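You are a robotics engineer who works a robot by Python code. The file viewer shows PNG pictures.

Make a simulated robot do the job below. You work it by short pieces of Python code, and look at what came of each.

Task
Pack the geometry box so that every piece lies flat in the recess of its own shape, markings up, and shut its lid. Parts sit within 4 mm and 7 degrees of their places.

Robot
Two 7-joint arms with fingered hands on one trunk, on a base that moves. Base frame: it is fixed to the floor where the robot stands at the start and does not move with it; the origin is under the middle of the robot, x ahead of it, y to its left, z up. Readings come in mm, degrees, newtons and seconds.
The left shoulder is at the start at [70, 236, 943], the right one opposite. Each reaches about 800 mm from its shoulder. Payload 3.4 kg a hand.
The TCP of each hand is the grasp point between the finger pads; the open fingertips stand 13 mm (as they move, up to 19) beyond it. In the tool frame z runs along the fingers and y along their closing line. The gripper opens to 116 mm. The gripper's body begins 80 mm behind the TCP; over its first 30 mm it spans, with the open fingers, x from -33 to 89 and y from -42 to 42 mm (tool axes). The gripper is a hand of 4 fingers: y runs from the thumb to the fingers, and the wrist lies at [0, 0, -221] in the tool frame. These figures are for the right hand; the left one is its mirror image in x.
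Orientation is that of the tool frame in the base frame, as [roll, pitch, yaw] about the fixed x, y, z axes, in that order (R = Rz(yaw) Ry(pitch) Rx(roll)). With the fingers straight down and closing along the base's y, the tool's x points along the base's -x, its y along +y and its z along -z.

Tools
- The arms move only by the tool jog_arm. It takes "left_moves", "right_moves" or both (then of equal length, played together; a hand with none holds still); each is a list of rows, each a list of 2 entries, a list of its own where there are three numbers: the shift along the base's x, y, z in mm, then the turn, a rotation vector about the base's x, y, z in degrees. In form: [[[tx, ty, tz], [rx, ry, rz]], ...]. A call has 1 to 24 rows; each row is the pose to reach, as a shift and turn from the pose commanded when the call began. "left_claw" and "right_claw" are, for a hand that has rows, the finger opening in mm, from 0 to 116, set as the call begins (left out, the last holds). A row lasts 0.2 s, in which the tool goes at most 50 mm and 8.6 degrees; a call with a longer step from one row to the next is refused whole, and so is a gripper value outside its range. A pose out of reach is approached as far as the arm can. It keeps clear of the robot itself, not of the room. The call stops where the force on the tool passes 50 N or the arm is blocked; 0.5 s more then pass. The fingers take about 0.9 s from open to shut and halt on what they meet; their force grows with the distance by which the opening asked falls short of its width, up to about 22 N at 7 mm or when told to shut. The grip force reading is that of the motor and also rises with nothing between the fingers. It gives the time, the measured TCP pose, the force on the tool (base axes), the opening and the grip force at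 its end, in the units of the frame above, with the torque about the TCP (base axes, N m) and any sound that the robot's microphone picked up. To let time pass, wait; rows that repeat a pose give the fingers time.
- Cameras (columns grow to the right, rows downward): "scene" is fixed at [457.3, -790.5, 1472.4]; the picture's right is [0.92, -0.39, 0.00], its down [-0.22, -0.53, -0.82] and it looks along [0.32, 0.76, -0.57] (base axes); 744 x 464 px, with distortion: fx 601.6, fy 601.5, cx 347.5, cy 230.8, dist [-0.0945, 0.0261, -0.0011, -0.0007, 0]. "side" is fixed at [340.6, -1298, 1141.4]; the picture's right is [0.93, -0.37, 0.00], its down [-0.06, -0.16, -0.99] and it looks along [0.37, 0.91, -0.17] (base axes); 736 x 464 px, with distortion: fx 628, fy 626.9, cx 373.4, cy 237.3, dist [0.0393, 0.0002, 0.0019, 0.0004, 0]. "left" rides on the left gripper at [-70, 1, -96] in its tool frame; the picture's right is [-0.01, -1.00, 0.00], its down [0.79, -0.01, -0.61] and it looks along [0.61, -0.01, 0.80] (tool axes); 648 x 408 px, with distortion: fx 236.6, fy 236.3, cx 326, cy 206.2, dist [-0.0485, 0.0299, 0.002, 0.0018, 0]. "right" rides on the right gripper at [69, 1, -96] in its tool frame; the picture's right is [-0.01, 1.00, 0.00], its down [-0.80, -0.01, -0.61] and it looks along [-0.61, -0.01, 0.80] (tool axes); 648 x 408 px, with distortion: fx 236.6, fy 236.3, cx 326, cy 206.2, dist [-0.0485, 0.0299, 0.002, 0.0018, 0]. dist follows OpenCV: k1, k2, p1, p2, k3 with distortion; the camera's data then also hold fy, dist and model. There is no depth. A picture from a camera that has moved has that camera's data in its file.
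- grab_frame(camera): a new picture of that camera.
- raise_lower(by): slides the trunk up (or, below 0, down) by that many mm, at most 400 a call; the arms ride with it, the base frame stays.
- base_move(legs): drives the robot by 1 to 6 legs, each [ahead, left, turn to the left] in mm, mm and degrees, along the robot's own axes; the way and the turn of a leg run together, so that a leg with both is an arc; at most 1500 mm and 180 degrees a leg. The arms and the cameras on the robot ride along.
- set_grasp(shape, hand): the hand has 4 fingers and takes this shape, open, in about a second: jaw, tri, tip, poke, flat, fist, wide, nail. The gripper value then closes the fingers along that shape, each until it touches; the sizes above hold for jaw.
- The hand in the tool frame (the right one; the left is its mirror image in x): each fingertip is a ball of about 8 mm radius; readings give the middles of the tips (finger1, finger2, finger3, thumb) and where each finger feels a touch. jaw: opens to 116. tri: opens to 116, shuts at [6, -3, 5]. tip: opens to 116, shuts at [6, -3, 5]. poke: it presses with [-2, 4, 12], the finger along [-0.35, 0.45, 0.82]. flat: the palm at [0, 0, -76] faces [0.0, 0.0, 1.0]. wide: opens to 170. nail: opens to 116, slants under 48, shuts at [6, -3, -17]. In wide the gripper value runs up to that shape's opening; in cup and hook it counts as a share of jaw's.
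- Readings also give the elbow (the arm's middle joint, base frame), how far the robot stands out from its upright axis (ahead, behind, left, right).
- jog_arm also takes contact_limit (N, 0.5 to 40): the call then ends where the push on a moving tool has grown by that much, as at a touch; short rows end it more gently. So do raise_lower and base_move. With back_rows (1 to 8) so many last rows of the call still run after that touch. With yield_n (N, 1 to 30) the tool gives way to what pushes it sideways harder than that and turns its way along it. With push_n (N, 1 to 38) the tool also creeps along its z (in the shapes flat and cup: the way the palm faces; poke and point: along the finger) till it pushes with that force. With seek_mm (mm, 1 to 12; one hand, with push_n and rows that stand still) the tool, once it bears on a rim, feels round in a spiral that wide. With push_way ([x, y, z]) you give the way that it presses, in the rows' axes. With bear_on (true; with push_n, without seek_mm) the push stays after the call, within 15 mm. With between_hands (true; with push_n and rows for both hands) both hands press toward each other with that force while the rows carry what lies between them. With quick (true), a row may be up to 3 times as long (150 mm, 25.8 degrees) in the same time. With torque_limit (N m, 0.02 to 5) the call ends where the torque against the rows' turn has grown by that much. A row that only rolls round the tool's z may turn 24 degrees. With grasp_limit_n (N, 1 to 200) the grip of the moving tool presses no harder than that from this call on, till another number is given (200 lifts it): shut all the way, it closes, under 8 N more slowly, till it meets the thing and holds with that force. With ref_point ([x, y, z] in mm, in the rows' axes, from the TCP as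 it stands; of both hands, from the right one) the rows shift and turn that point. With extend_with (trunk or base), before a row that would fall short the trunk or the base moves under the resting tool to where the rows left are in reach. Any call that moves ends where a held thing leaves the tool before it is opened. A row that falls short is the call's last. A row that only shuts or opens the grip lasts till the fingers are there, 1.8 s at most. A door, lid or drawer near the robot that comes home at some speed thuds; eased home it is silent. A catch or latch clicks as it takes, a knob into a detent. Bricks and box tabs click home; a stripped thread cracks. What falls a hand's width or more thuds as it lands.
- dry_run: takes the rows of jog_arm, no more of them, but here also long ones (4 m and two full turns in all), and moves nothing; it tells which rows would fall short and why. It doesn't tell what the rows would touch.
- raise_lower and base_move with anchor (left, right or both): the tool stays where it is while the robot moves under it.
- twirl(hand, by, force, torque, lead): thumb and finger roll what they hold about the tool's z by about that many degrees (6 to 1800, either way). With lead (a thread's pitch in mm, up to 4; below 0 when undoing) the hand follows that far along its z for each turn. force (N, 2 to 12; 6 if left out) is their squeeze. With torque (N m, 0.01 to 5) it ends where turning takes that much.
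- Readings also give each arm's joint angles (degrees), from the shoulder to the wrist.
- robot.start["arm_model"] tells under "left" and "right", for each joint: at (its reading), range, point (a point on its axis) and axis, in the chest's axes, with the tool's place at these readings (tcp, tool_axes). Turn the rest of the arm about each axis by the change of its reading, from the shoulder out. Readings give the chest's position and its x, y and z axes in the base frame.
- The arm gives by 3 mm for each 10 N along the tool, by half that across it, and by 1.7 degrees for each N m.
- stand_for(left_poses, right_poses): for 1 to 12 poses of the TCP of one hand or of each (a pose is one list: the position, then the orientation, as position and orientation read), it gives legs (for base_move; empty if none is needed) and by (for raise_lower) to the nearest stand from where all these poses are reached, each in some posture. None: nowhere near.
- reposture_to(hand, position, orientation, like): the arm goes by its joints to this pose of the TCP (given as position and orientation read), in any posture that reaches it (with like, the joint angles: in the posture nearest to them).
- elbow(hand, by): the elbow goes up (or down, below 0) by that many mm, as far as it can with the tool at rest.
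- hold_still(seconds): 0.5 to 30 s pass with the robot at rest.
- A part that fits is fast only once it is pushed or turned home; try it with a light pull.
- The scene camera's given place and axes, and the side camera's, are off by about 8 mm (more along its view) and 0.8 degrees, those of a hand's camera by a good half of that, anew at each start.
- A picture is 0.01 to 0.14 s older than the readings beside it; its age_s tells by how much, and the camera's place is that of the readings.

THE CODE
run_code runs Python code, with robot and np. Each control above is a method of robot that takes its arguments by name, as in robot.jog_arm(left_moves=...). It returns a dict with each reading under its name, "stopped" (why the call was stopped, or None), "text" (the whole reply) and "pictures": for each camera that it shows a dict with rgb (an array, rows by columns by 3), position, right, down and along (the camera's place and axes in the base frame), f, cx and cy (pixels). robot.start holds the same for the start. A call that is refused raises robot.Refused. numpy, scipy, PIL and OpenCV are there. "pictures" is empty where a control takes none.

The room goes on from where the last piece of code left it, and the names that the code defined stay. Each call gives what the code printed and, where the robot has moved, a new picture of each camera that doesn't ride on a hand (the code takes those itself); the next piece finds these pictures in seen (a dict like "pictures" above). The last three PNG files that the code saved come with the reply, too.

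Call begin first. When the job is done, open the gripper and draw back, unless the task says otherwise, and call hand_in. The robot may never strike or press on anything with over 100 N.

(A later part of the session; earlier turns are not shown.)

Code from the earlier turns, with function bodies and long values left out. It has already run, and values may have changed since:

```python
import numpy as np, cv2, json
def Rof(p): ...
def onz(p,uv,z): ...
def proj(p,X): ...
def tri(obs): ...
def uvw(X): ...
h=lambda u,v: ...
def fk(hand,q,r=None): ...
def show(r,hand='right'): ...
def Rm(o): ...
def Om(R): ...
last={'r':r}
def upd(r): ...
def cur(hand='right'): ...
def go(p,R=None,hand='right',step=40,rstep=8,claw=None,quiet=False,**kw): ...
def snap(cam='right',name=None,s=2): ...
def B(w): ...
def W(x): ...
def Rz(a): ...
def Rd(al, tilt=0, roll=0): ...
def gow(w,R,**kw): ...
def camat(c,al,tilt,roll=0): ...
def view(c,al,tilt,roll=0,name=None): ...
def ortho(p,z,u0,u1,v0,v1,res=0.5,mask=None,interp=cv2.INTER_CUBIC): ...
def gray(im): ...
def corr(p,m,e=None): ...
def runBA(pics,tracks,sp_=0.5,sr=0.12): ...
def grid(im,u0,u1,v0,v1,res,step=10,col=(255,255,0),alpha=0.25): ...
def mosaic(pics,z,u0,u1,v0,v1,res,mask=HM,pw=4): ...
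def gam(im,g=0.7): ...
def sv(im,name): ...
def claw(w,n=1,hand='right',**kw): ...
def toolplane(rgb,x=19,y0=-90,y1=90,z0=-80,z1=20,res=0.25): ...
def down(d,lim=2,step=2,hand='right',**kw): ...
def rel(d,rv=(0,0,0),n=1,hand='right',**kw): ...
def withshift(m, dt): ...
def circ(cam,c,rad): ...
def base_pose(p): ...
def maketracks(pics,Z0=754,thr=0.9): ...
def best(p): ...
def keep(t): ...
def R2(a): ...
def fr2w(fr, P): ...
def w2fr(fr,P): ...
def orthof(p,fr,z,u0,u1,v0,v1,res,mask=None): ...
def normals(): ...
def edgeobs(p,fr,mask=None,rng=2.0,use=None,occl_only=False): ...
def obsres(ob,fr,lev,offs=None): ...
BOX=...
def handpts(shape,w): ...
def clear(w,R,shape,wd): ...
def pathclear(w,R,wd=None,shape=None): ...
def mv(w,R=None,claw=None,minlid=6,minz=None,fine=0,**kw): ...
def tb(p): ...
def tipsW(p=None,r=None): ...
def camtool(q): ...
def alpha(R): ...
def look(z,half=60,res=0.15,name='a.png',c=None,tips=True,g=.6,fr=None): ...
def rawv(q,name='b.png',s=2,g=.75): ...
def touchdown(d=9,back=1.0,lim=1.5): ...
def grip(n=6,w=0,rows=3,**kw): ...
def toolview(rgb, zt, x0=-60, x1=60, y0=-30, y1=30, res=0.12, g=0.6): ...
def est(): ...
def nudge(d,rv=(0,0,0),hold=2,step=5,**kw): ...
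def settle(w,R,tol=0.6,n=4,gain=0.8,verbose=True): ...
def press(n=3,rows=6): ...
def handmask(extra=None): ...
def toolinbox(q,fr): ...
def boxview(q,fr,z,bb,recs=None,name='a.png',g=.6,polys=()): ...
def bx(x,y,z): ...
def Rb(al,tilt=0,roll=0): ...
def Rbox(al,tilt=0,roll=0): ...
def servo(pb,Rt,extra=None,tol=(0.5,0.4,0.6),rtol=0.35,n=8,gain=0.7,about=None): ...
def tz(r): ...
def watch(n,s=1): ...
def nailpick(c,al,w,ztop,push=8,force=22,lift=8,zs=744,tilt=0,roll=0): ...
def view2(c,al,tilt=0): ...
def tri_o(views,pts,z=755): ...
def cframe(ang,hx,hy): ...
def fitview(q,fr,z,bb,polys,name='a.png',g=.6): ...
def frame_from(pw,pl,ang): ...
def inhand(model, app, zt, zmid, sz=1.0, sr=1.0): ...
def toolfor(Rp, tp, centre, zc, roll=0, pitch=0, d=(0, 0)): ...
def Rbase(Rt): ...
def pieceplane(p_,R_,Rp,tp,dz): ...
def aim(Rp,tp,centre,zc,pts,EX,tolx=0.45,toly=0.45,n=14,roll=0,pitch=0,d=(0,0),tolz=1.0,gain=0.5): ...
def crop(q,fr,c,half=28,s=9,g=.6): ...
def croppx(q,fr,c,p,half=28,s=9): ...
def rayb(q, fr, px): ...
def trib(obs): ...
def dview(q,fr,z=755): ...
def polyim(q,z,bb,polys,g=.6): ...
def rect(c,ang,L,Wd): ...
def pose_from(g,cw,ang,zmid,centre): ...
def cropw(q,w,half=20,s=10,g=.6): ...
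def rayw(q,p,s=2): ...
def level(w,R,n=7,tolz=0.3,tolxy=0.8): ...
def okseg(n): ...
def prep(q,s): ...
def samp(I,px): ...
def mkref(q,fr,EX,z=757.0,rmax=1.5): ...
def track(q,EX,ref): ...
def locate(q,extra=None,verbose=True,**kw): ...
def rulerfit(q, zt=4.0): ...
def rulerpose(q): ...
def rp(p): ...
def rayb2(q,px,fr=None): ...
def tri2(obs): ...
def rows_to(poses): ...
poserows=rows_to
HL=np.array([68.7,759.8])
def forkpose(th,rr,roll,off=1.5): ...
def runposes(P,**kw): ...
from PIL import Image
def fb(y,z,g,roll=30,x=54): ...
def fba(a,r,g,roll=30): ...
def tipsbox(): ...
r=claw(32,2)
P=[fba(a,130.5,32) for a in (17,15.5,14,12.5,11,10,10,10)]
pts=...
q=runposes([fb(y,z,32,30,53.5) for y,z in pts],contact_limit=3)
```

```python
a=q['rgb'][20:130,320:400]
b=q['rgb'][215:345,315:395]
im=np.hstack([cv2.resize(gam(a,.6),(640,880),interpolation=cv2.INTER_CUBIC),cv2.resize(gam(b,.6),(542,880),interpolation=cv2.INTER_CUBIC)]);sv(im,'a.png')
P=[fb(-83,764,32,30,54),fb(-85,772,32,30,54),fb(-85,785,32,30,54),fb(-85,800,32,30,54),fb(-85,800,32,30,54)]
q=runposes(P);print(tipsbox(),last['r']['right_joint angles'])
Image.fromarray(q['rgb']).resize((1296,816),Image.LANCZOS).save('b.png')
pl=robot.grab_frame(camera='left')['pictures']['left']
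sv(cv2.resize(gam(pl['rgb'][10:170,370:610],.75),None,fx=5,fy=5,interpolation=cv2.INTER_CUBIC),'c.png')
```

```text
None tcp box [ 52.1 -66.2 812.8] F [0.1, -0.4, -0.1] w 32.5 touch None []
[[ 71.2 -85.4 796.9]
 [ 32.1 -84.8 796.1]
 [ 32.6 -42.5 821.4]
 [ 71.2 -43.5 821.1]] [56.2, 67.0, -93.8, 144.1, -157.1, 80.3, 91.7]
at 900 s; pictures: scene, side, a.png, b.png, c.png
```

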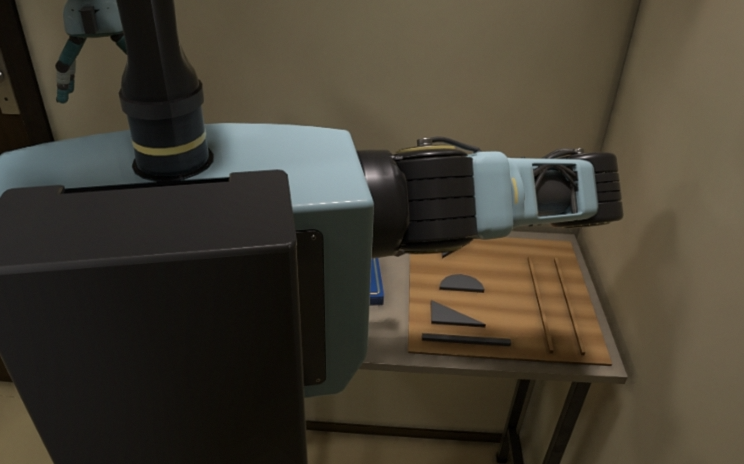

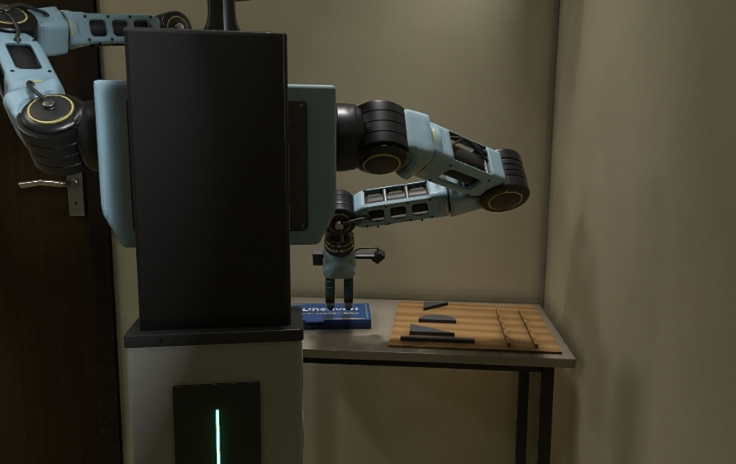

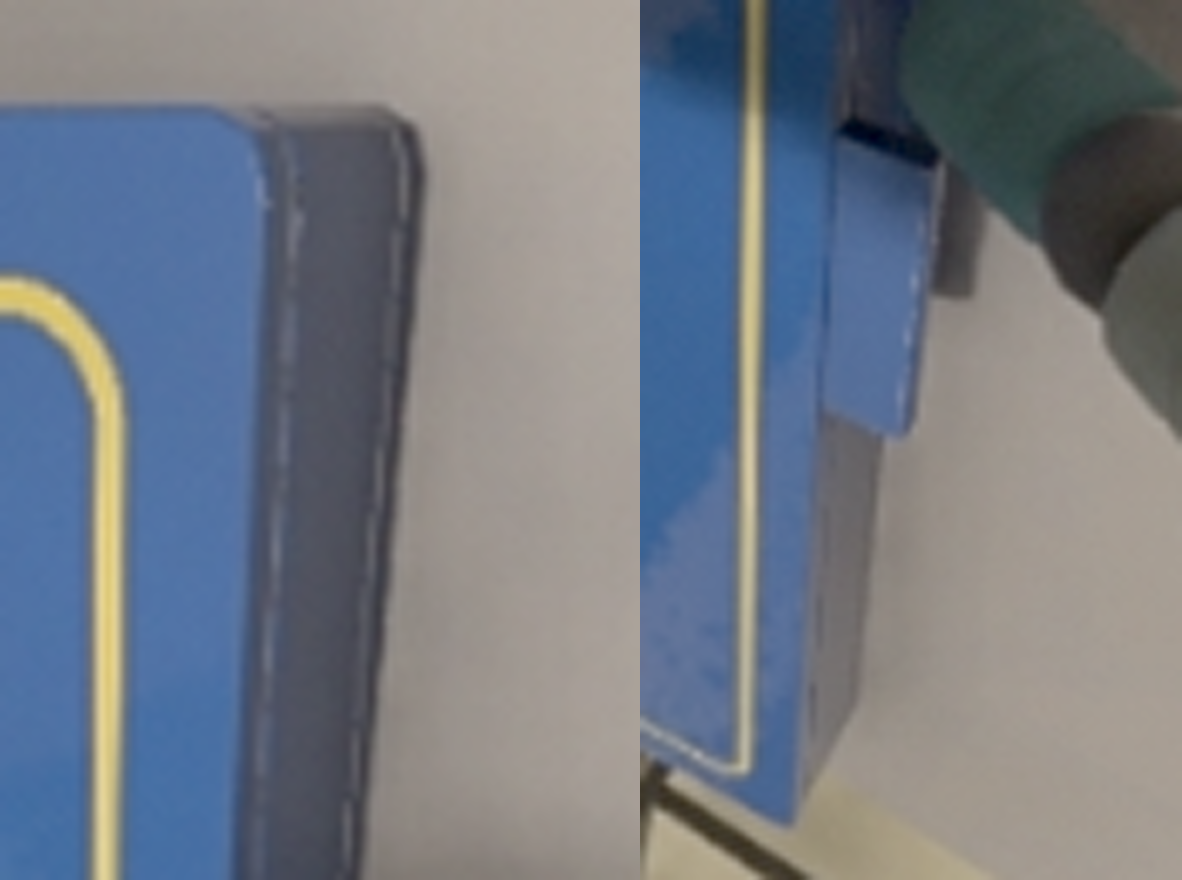

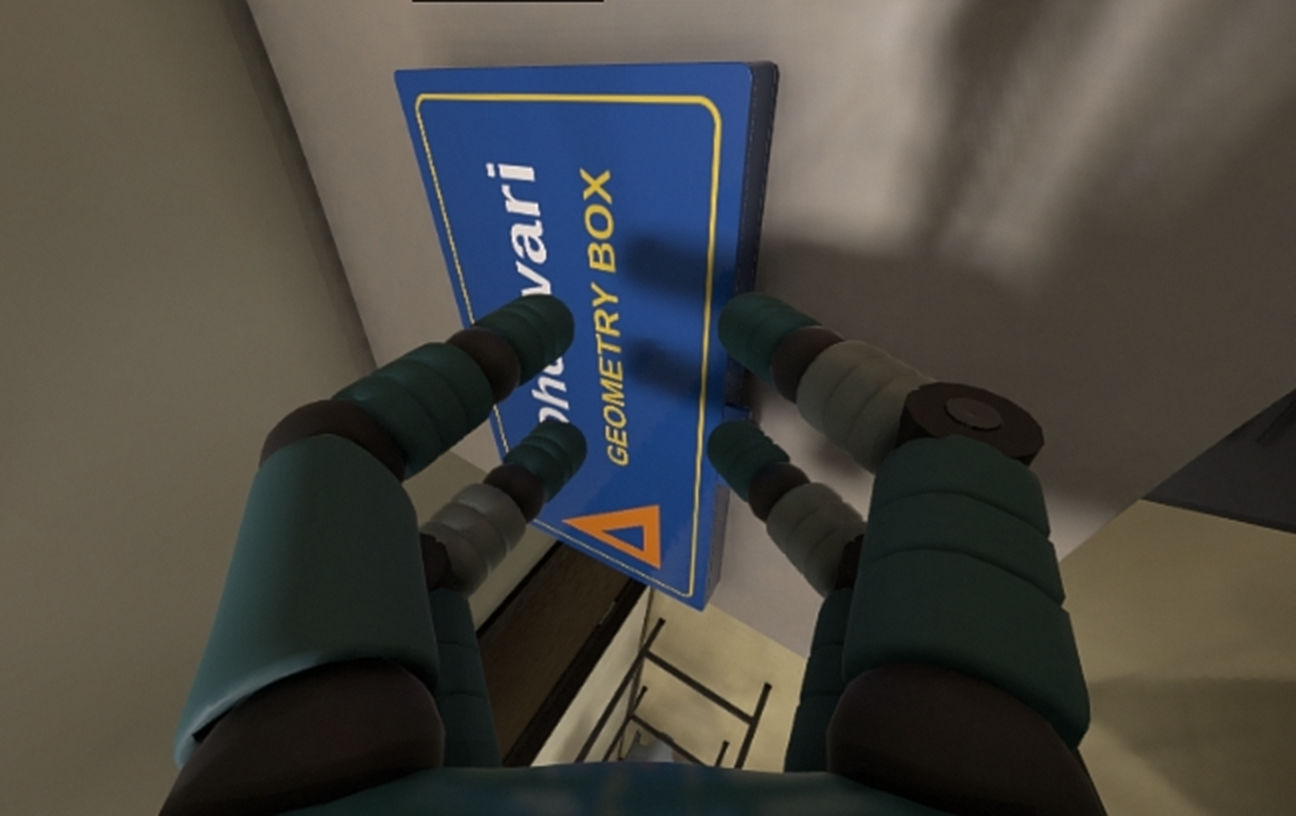

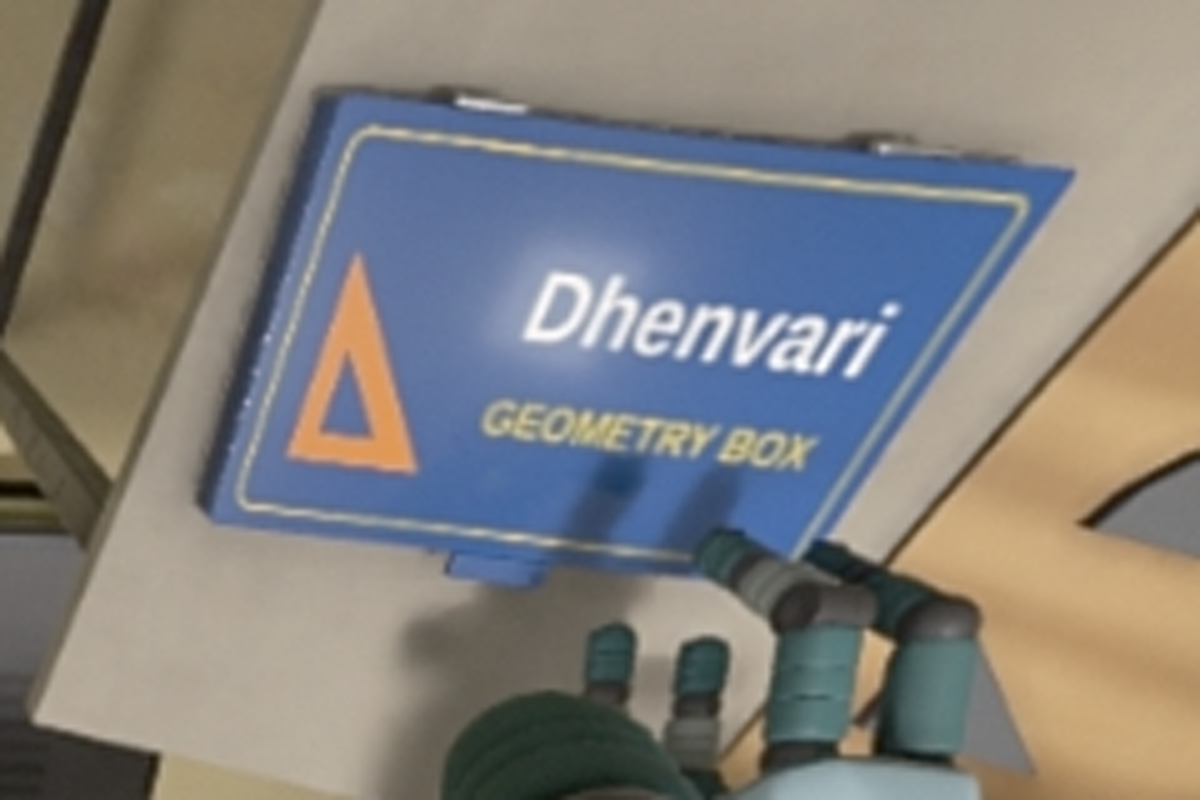

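```python
def bp(x,y,z,roll=0,tilt=0): return fr2w(BOX,np.array([x,y,z],float)),Rb(90,tilt,roll)
P=[bp(52-52*s,-66+18*s,815+5*s,30*(1-s)) for s in np.linspace(0,1,9)[1:]];P+=[P[-1]]*2
print(robot.dry_run(right_moves=poserows(P))['text'][:500])
q=runposes(P,right_claw=8);print(tipsbox(),last['r']['right_joint angles'])
P=[bp(0,-48,z) for z in (808,796,786,786,786)]
q=runposes(P);print(tipsbox())
Image.fromarray(q['rgb']).resize((1296,816),Image.LANCZOS).save('b.png')
```

```text
every row is in reach
right fingertips at the last pose, as now bent (base frame): [[734.0, -64.0, 819.0], [699.0, -51.0, 818.0], [715.0, -6.0, 818.0], [750.0, -19.0, 819.0]]
None tcp box [  0.9 -50.  820. ] F [0.0, 0.7, -0.1] w 7.6 touch None []
[[ 19.  -61.9 814.6]
 [-18.5 -61.6 814.9]
 [-18.7 -37.3 815.2]
 [ 19.6 -38.  813.9]] [65.5, 49.1, -83.4, 119.7, -110.1, 87.4, 75.5]
None tcp box [  2.6 -47.5 787.9] F [0.6, -0.5, 0.2] w 7.6 touch None []
[[ 20.8 -60.2 783.5]
 [-16.7 -59.9 784. ]
 [-16.9 -35.6 784.1]
 [ 21.4 -36.3 782.6]]
at 903 s; pictures: scene, side, b.png
```

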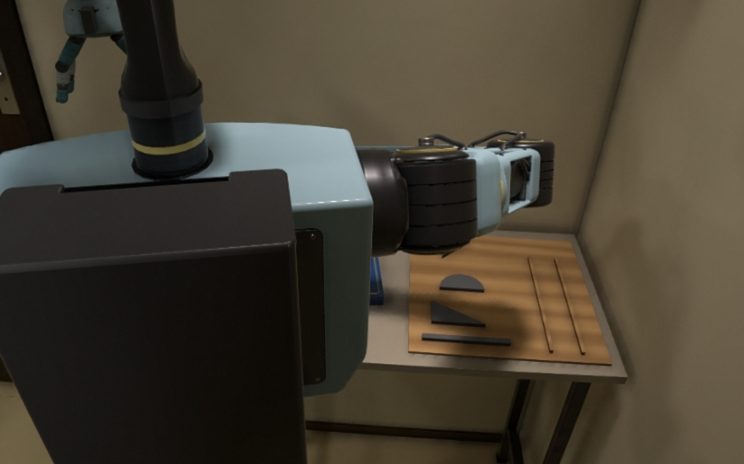

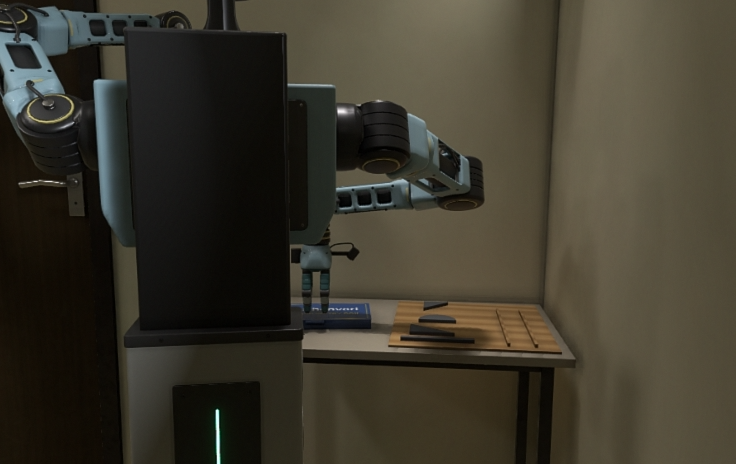

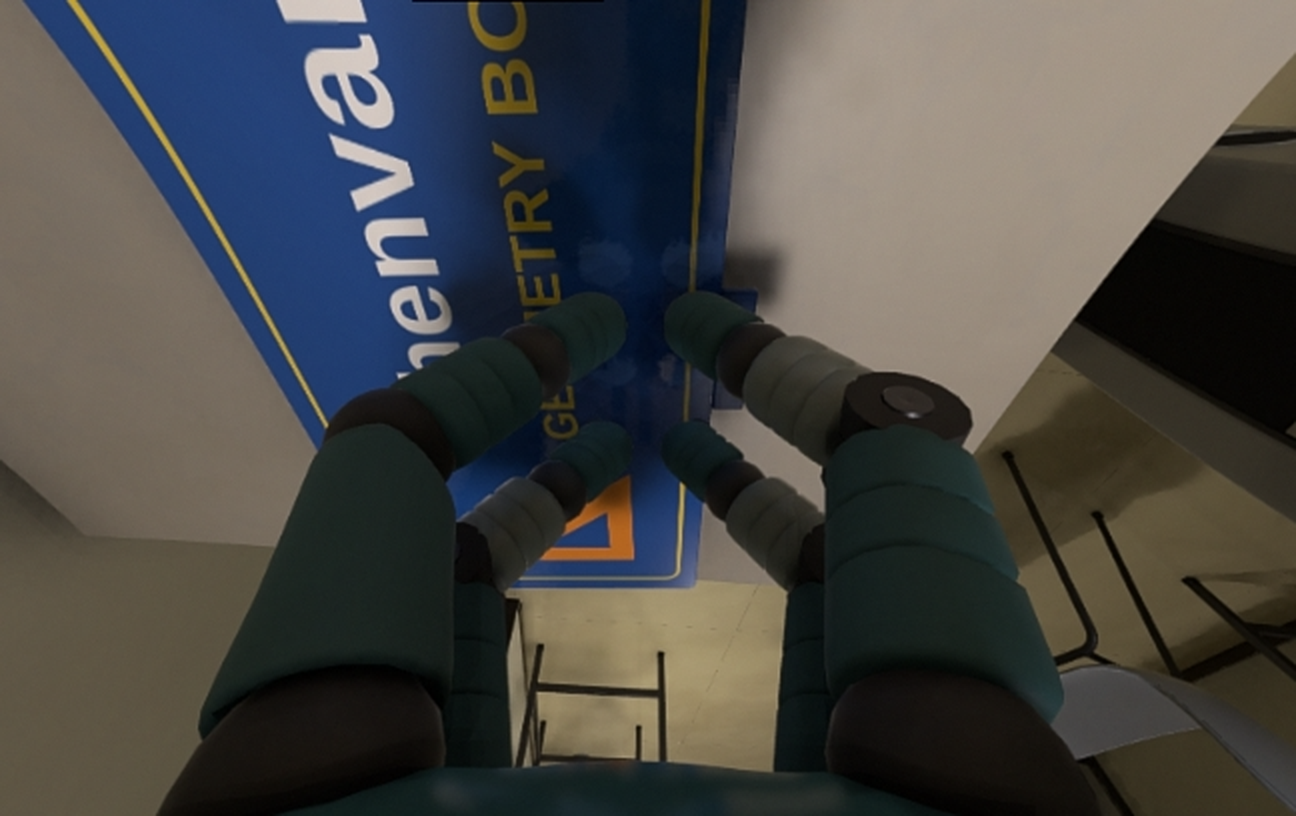

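```python
snd=lambda r:[l for l in r['text'].split('\n') if 'hear' in l.lower()]
r=down(16,2,1.5);print(snd(r),tipsbox())
r=press(8,10);print(snd(r),tipsbox())
t,R,q1=est();print(w2fr(BOX,t))
r=rel([0,0,30],n=6);print(snd(r))
Image.fromarray(q1['rgb']).resize((1296,816),Image.LANCZOS).save('b.png')
```

```text
down: stopped in row 11 (right hand): the force on the tool changed by as much as was asked; the commanded pose now lies on the row's line, as far along as the tool got [655.  309.8 777.4] F [0.6, 1.0, 0.6] T [0.01, 0.02, 0.01] w 8.4
[] [[ 19.8 -60.3 773.6]
 [-18.6 -60.7 773. ]
 [-18.9 -36.4 773.1]
 [ 19.4 -37.1 771.6]]
press None [655.3 310.5 775.9] [0.8, -0.1, 6.8] [0.75, -0.69, 7.49] 
 touch [[18.2, 13.4, 13.6], None, None, [17.9, -12.8, 14.8]] 
 tips [[19.3, 12.1, 4.6], [-19.0, 12.2, 4.5], [-19.2, -12.1, 4.3], [19.1, -11.3, 5.7]]
[] [[ 20.1 -59.8 771.3]
 [-18.2 -60.  771.4]
 [-18.5 -35.7 771.6]
 [ 19.8 -36.4 770.2]]
[  0.5 -47.6 775.6]
rel: None [654.7 313.9 803.8] F [-0.1, 0.3, -0.5] w 7.9 g 0.1 
[]
at 910 s; pictures: scene, side, b.png
```

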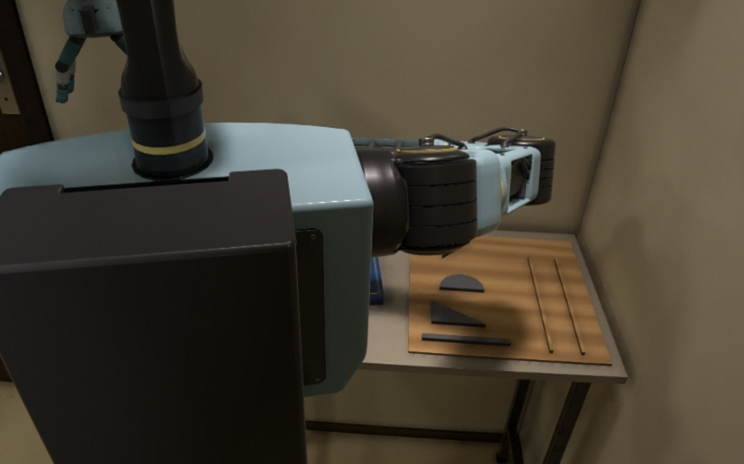

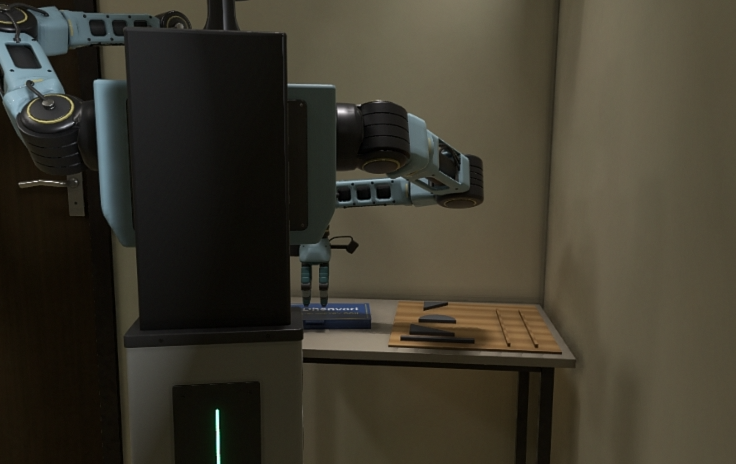

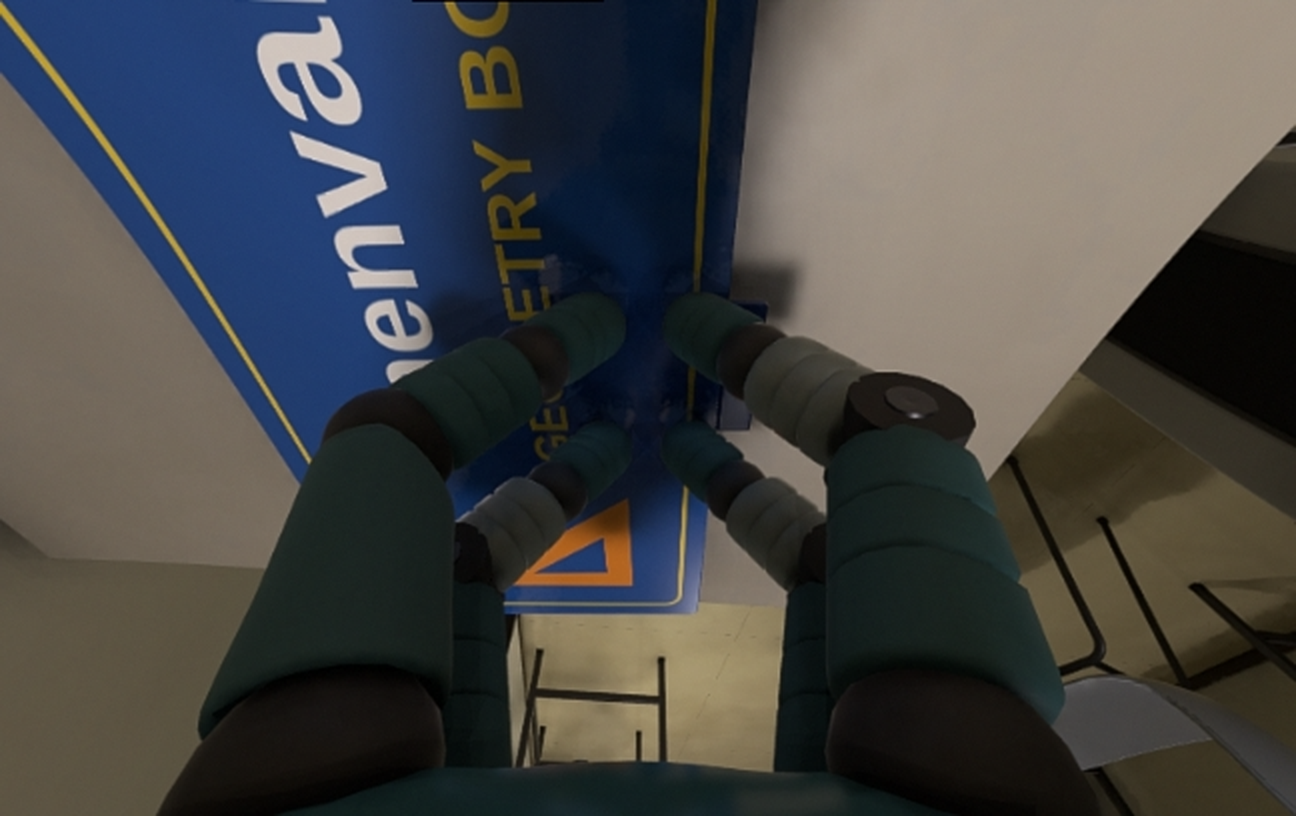

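```python
def bp2(x,y,z,al,tilt=0): return fr2w(BOX,np.array([x,y,z],float)),Rb(al,tilt,0)
P=[bp2(0,-46,z,90) for z in (820,840,855)]+[bp2(0,-46-30*s,855,90*(1-s)) for s in np.linspace(0,1,15)[1:]];P+=[P[-1]]*2
d=robot.dry_run(right_moves=poserows(P))['text'];print(d[:500])
if 'every row is in reach' in d:
    q=runposes(P,right_claw=100);print(last['r']['right_joint angles'])
    rawv(q,'b.png')
```

```text
every row is in reach
right fingertips at the last pose, as now bent (base frame): [[695.0, -76.0, 849.0], [708.0, -41.0, 850.0], [731.0, -49.0, 850.0], [718.0, -84.0, 849.0]]
None tcp box [ -0.1 -78.4 854.6] F [0.2, -0.2, 0.4] w 100.2 touch None []
[63.0, 50.4, -75.8, 127.8, -107.9, 94.8, 170.1]
at 914 s; pictures: scene, side, b.png
```

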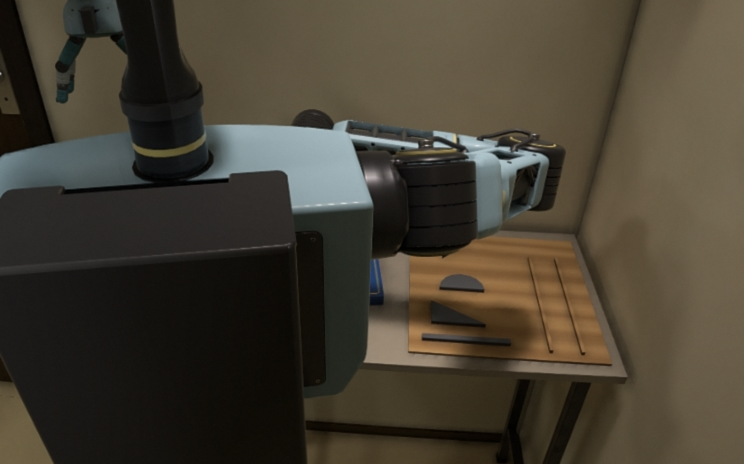

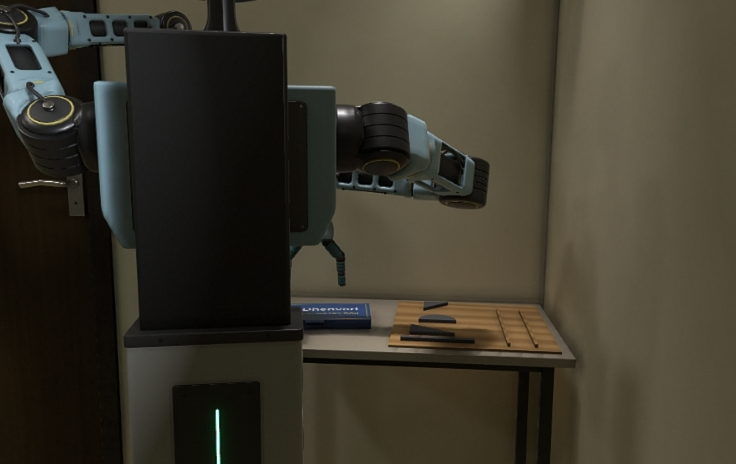

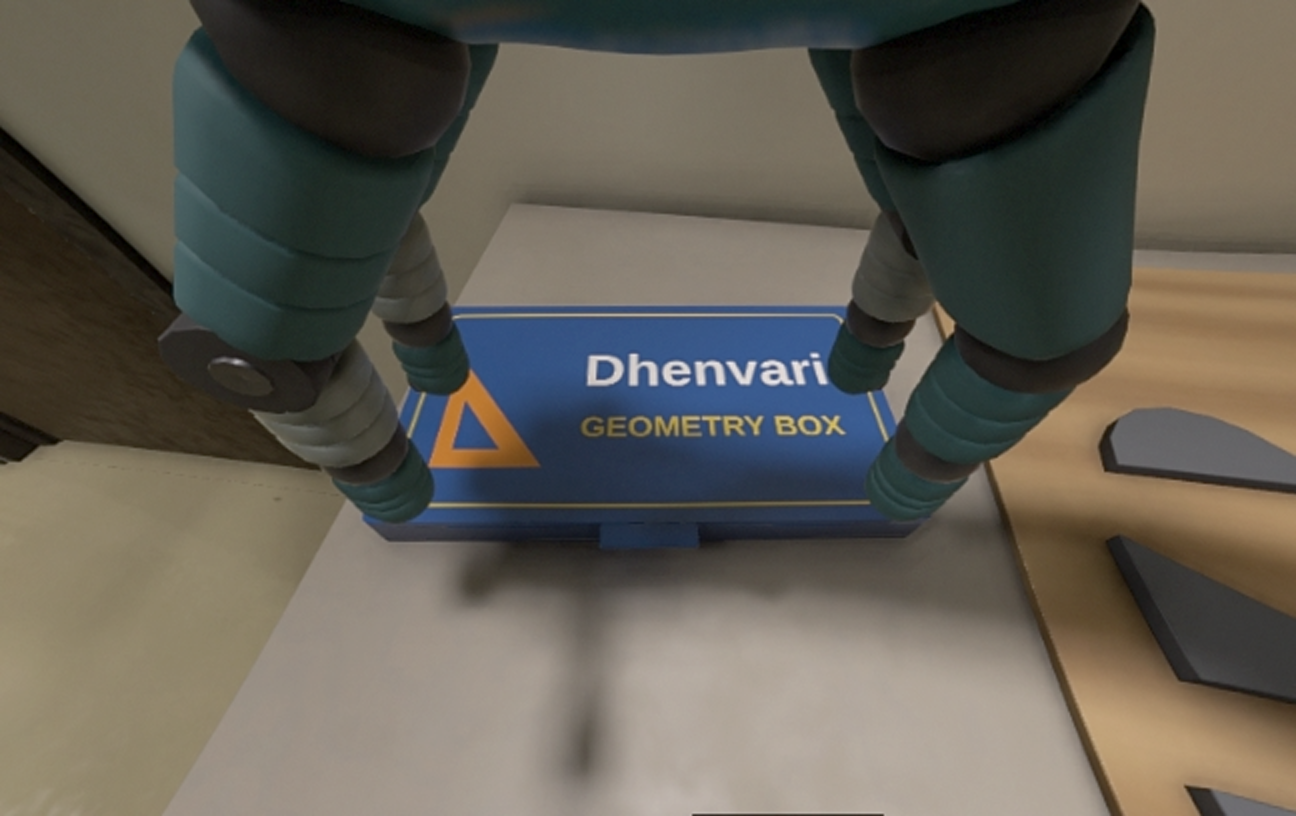

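```python
P=[bp2(0,-78-42*s,855-55*s,8*s) for s in np.linspace(0,1,7)[1:]];P+=[P[-1]]*2
d=robot.dry_run(right_moves=poserows(P))['text'];print(d[:300])
if 'every row is in reach' in d:
    q=runposes(P,right_claw=116,contact_limit=6);print(last['r']['right_joint angles'])
    rawv(q,'b.png')
    P=[bp2(0,-120+50*s,800+150*s,8+20*s) for s in np.linspace(0,1,8)[1:]];P+=[P[-1]]*2
    d=robot.dry_run(right_moves=poserows(P))['text'];print(d[:300])
    if 'every row is in reach' in d:
        q2=runposes(P);print(last['r']['right_joint angles']);rawv(q2,'c.png')
pl=robot.grab_frame(camera='left')['pictures']['left']
sv(cv2.resize(gam(pl['rgb'][0:200,348:648],.75),None,fx=4,fy=4,interpolation=cv2.INTER_CUBIC),'a.png')
```

```text
every row is in reach
right fingertips at the last pose, as now bent (base frame): [[638.0, -108.0, 795.0], [646.0, -71.0, 795.0], [760.0, -95.0, 795.0], [752.0, -132.0, 795.0]]
None tcp box [  -1.5 -119.2  801.3] F [-0.1, -0.6, -0.4] w 115.6 touch None []
[56.3, 51.7, -82.4, 132.0, -118.2, 89.4, 166.9]
every row is in reach
right fingertips at the last pose, as now bent (base frame): [[655.0, -84.0, 943.0], [649.0, -47.0, 943.0], [780.0, -27.0, 943.0], [785.0, -65.0, 943.0]]
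None tcp box [  4.5 -70.1 946.4] F [-1.1, 0.1, 0.5] w 115.6 touch None []
[73.5, 50.3, -68.4, 127.9, -92.9, 103.1, 142.7]
at 919 s; pictures: scene, side, b.png, c.png, a.png
```

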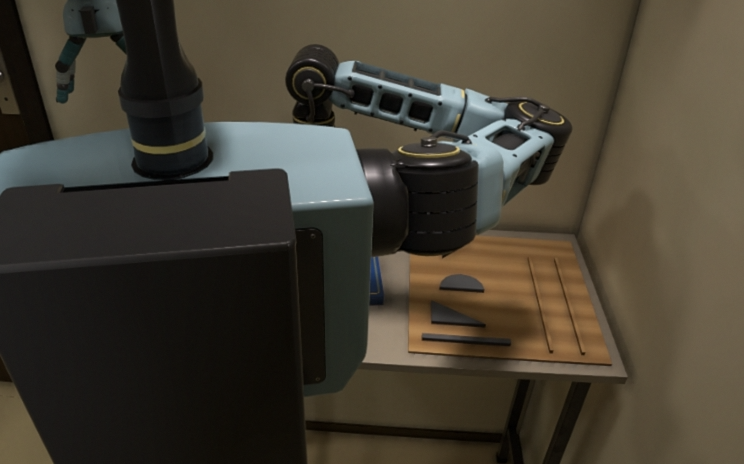

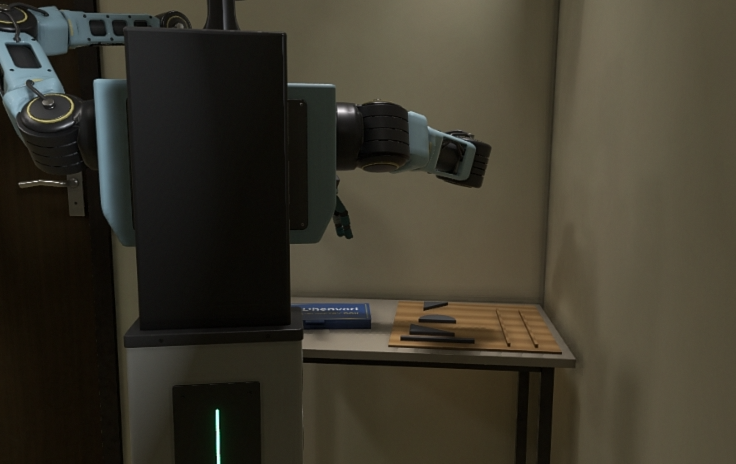

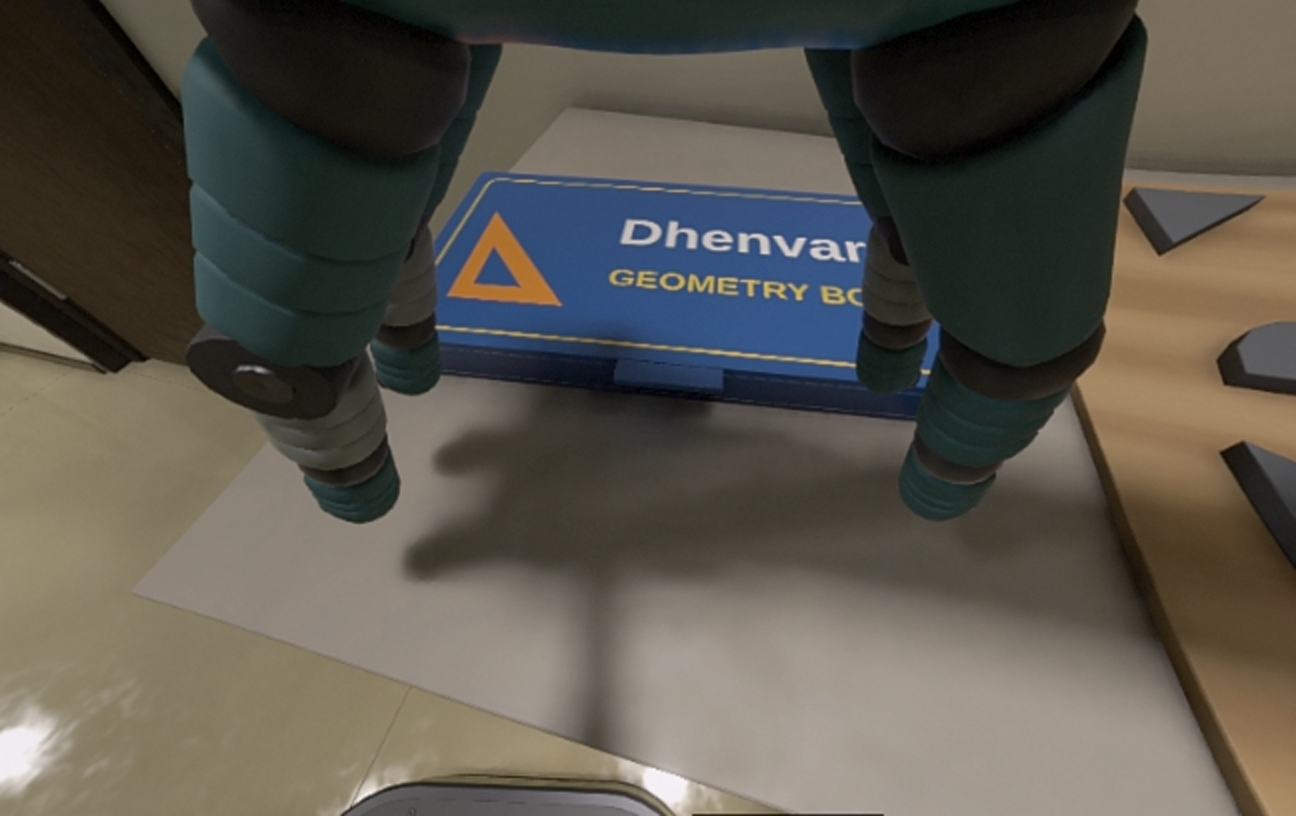

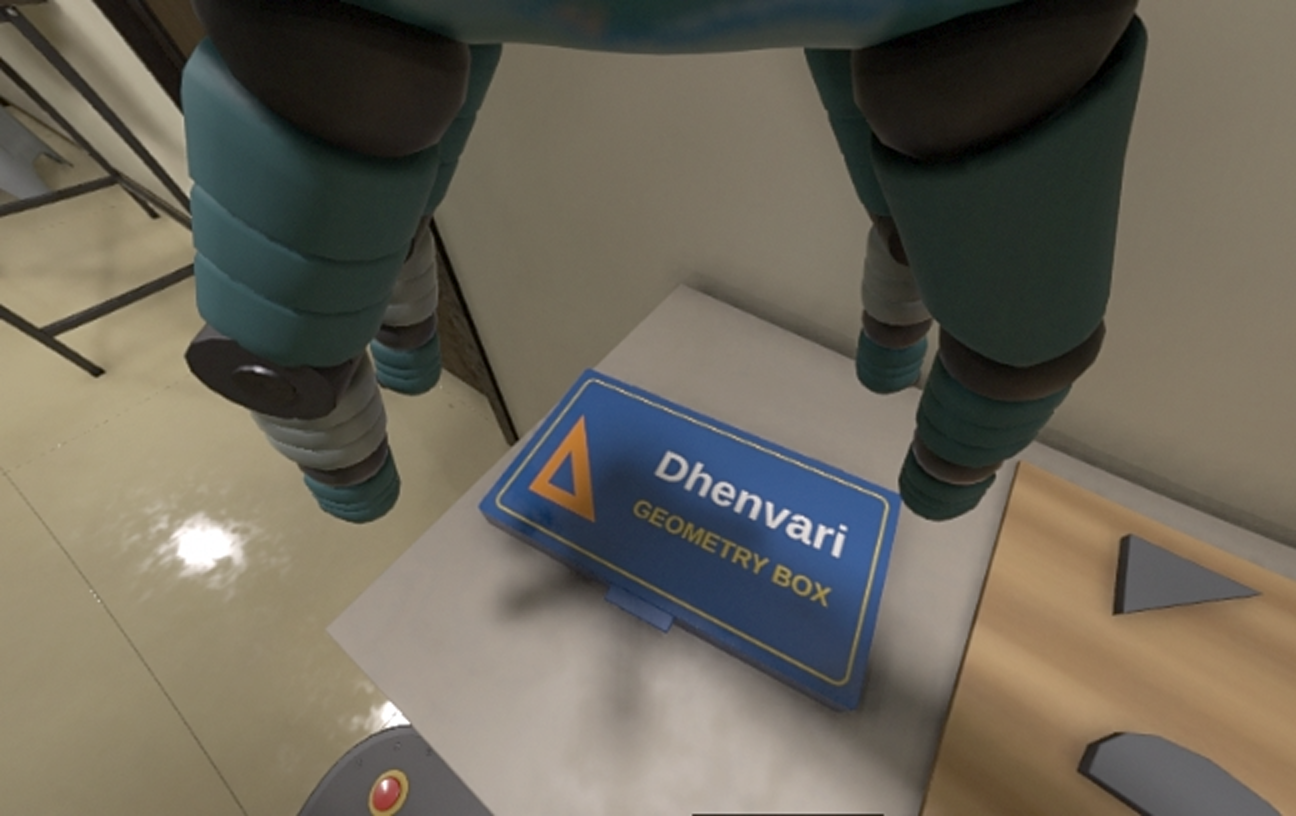

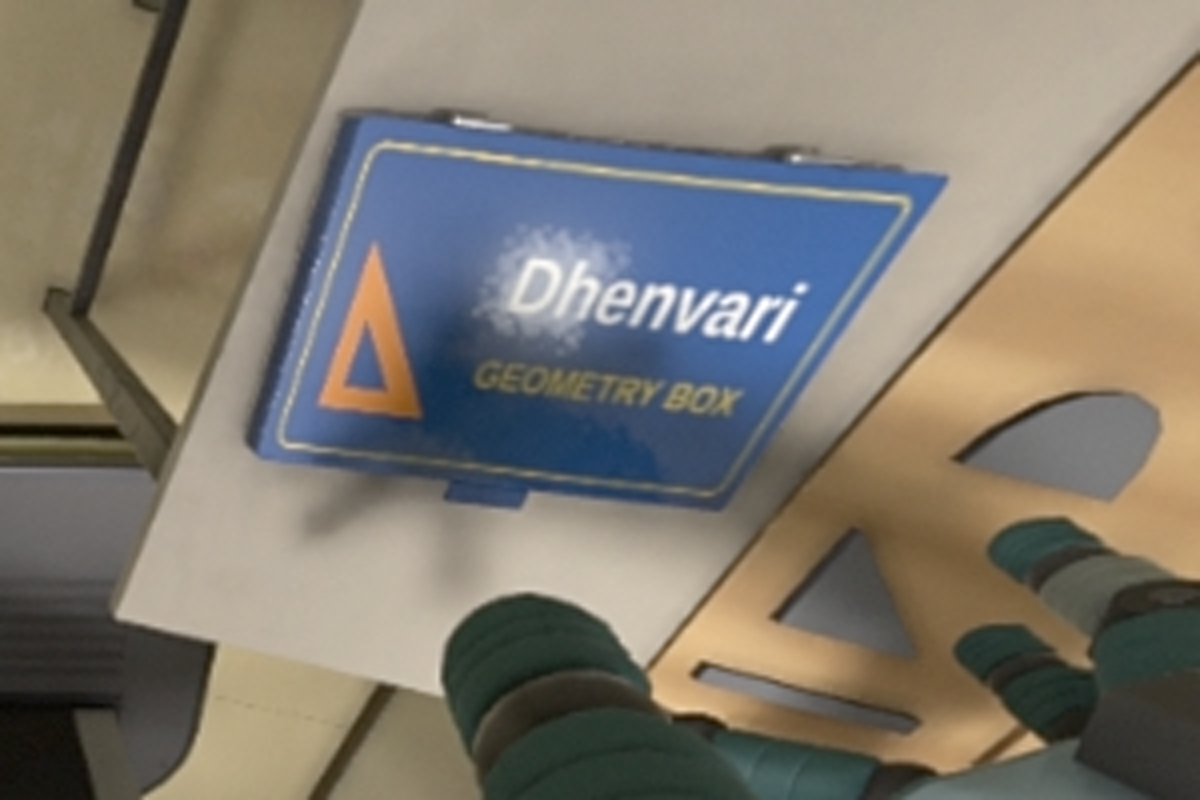

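Request:
hand_in()

```text
Handed in.
```

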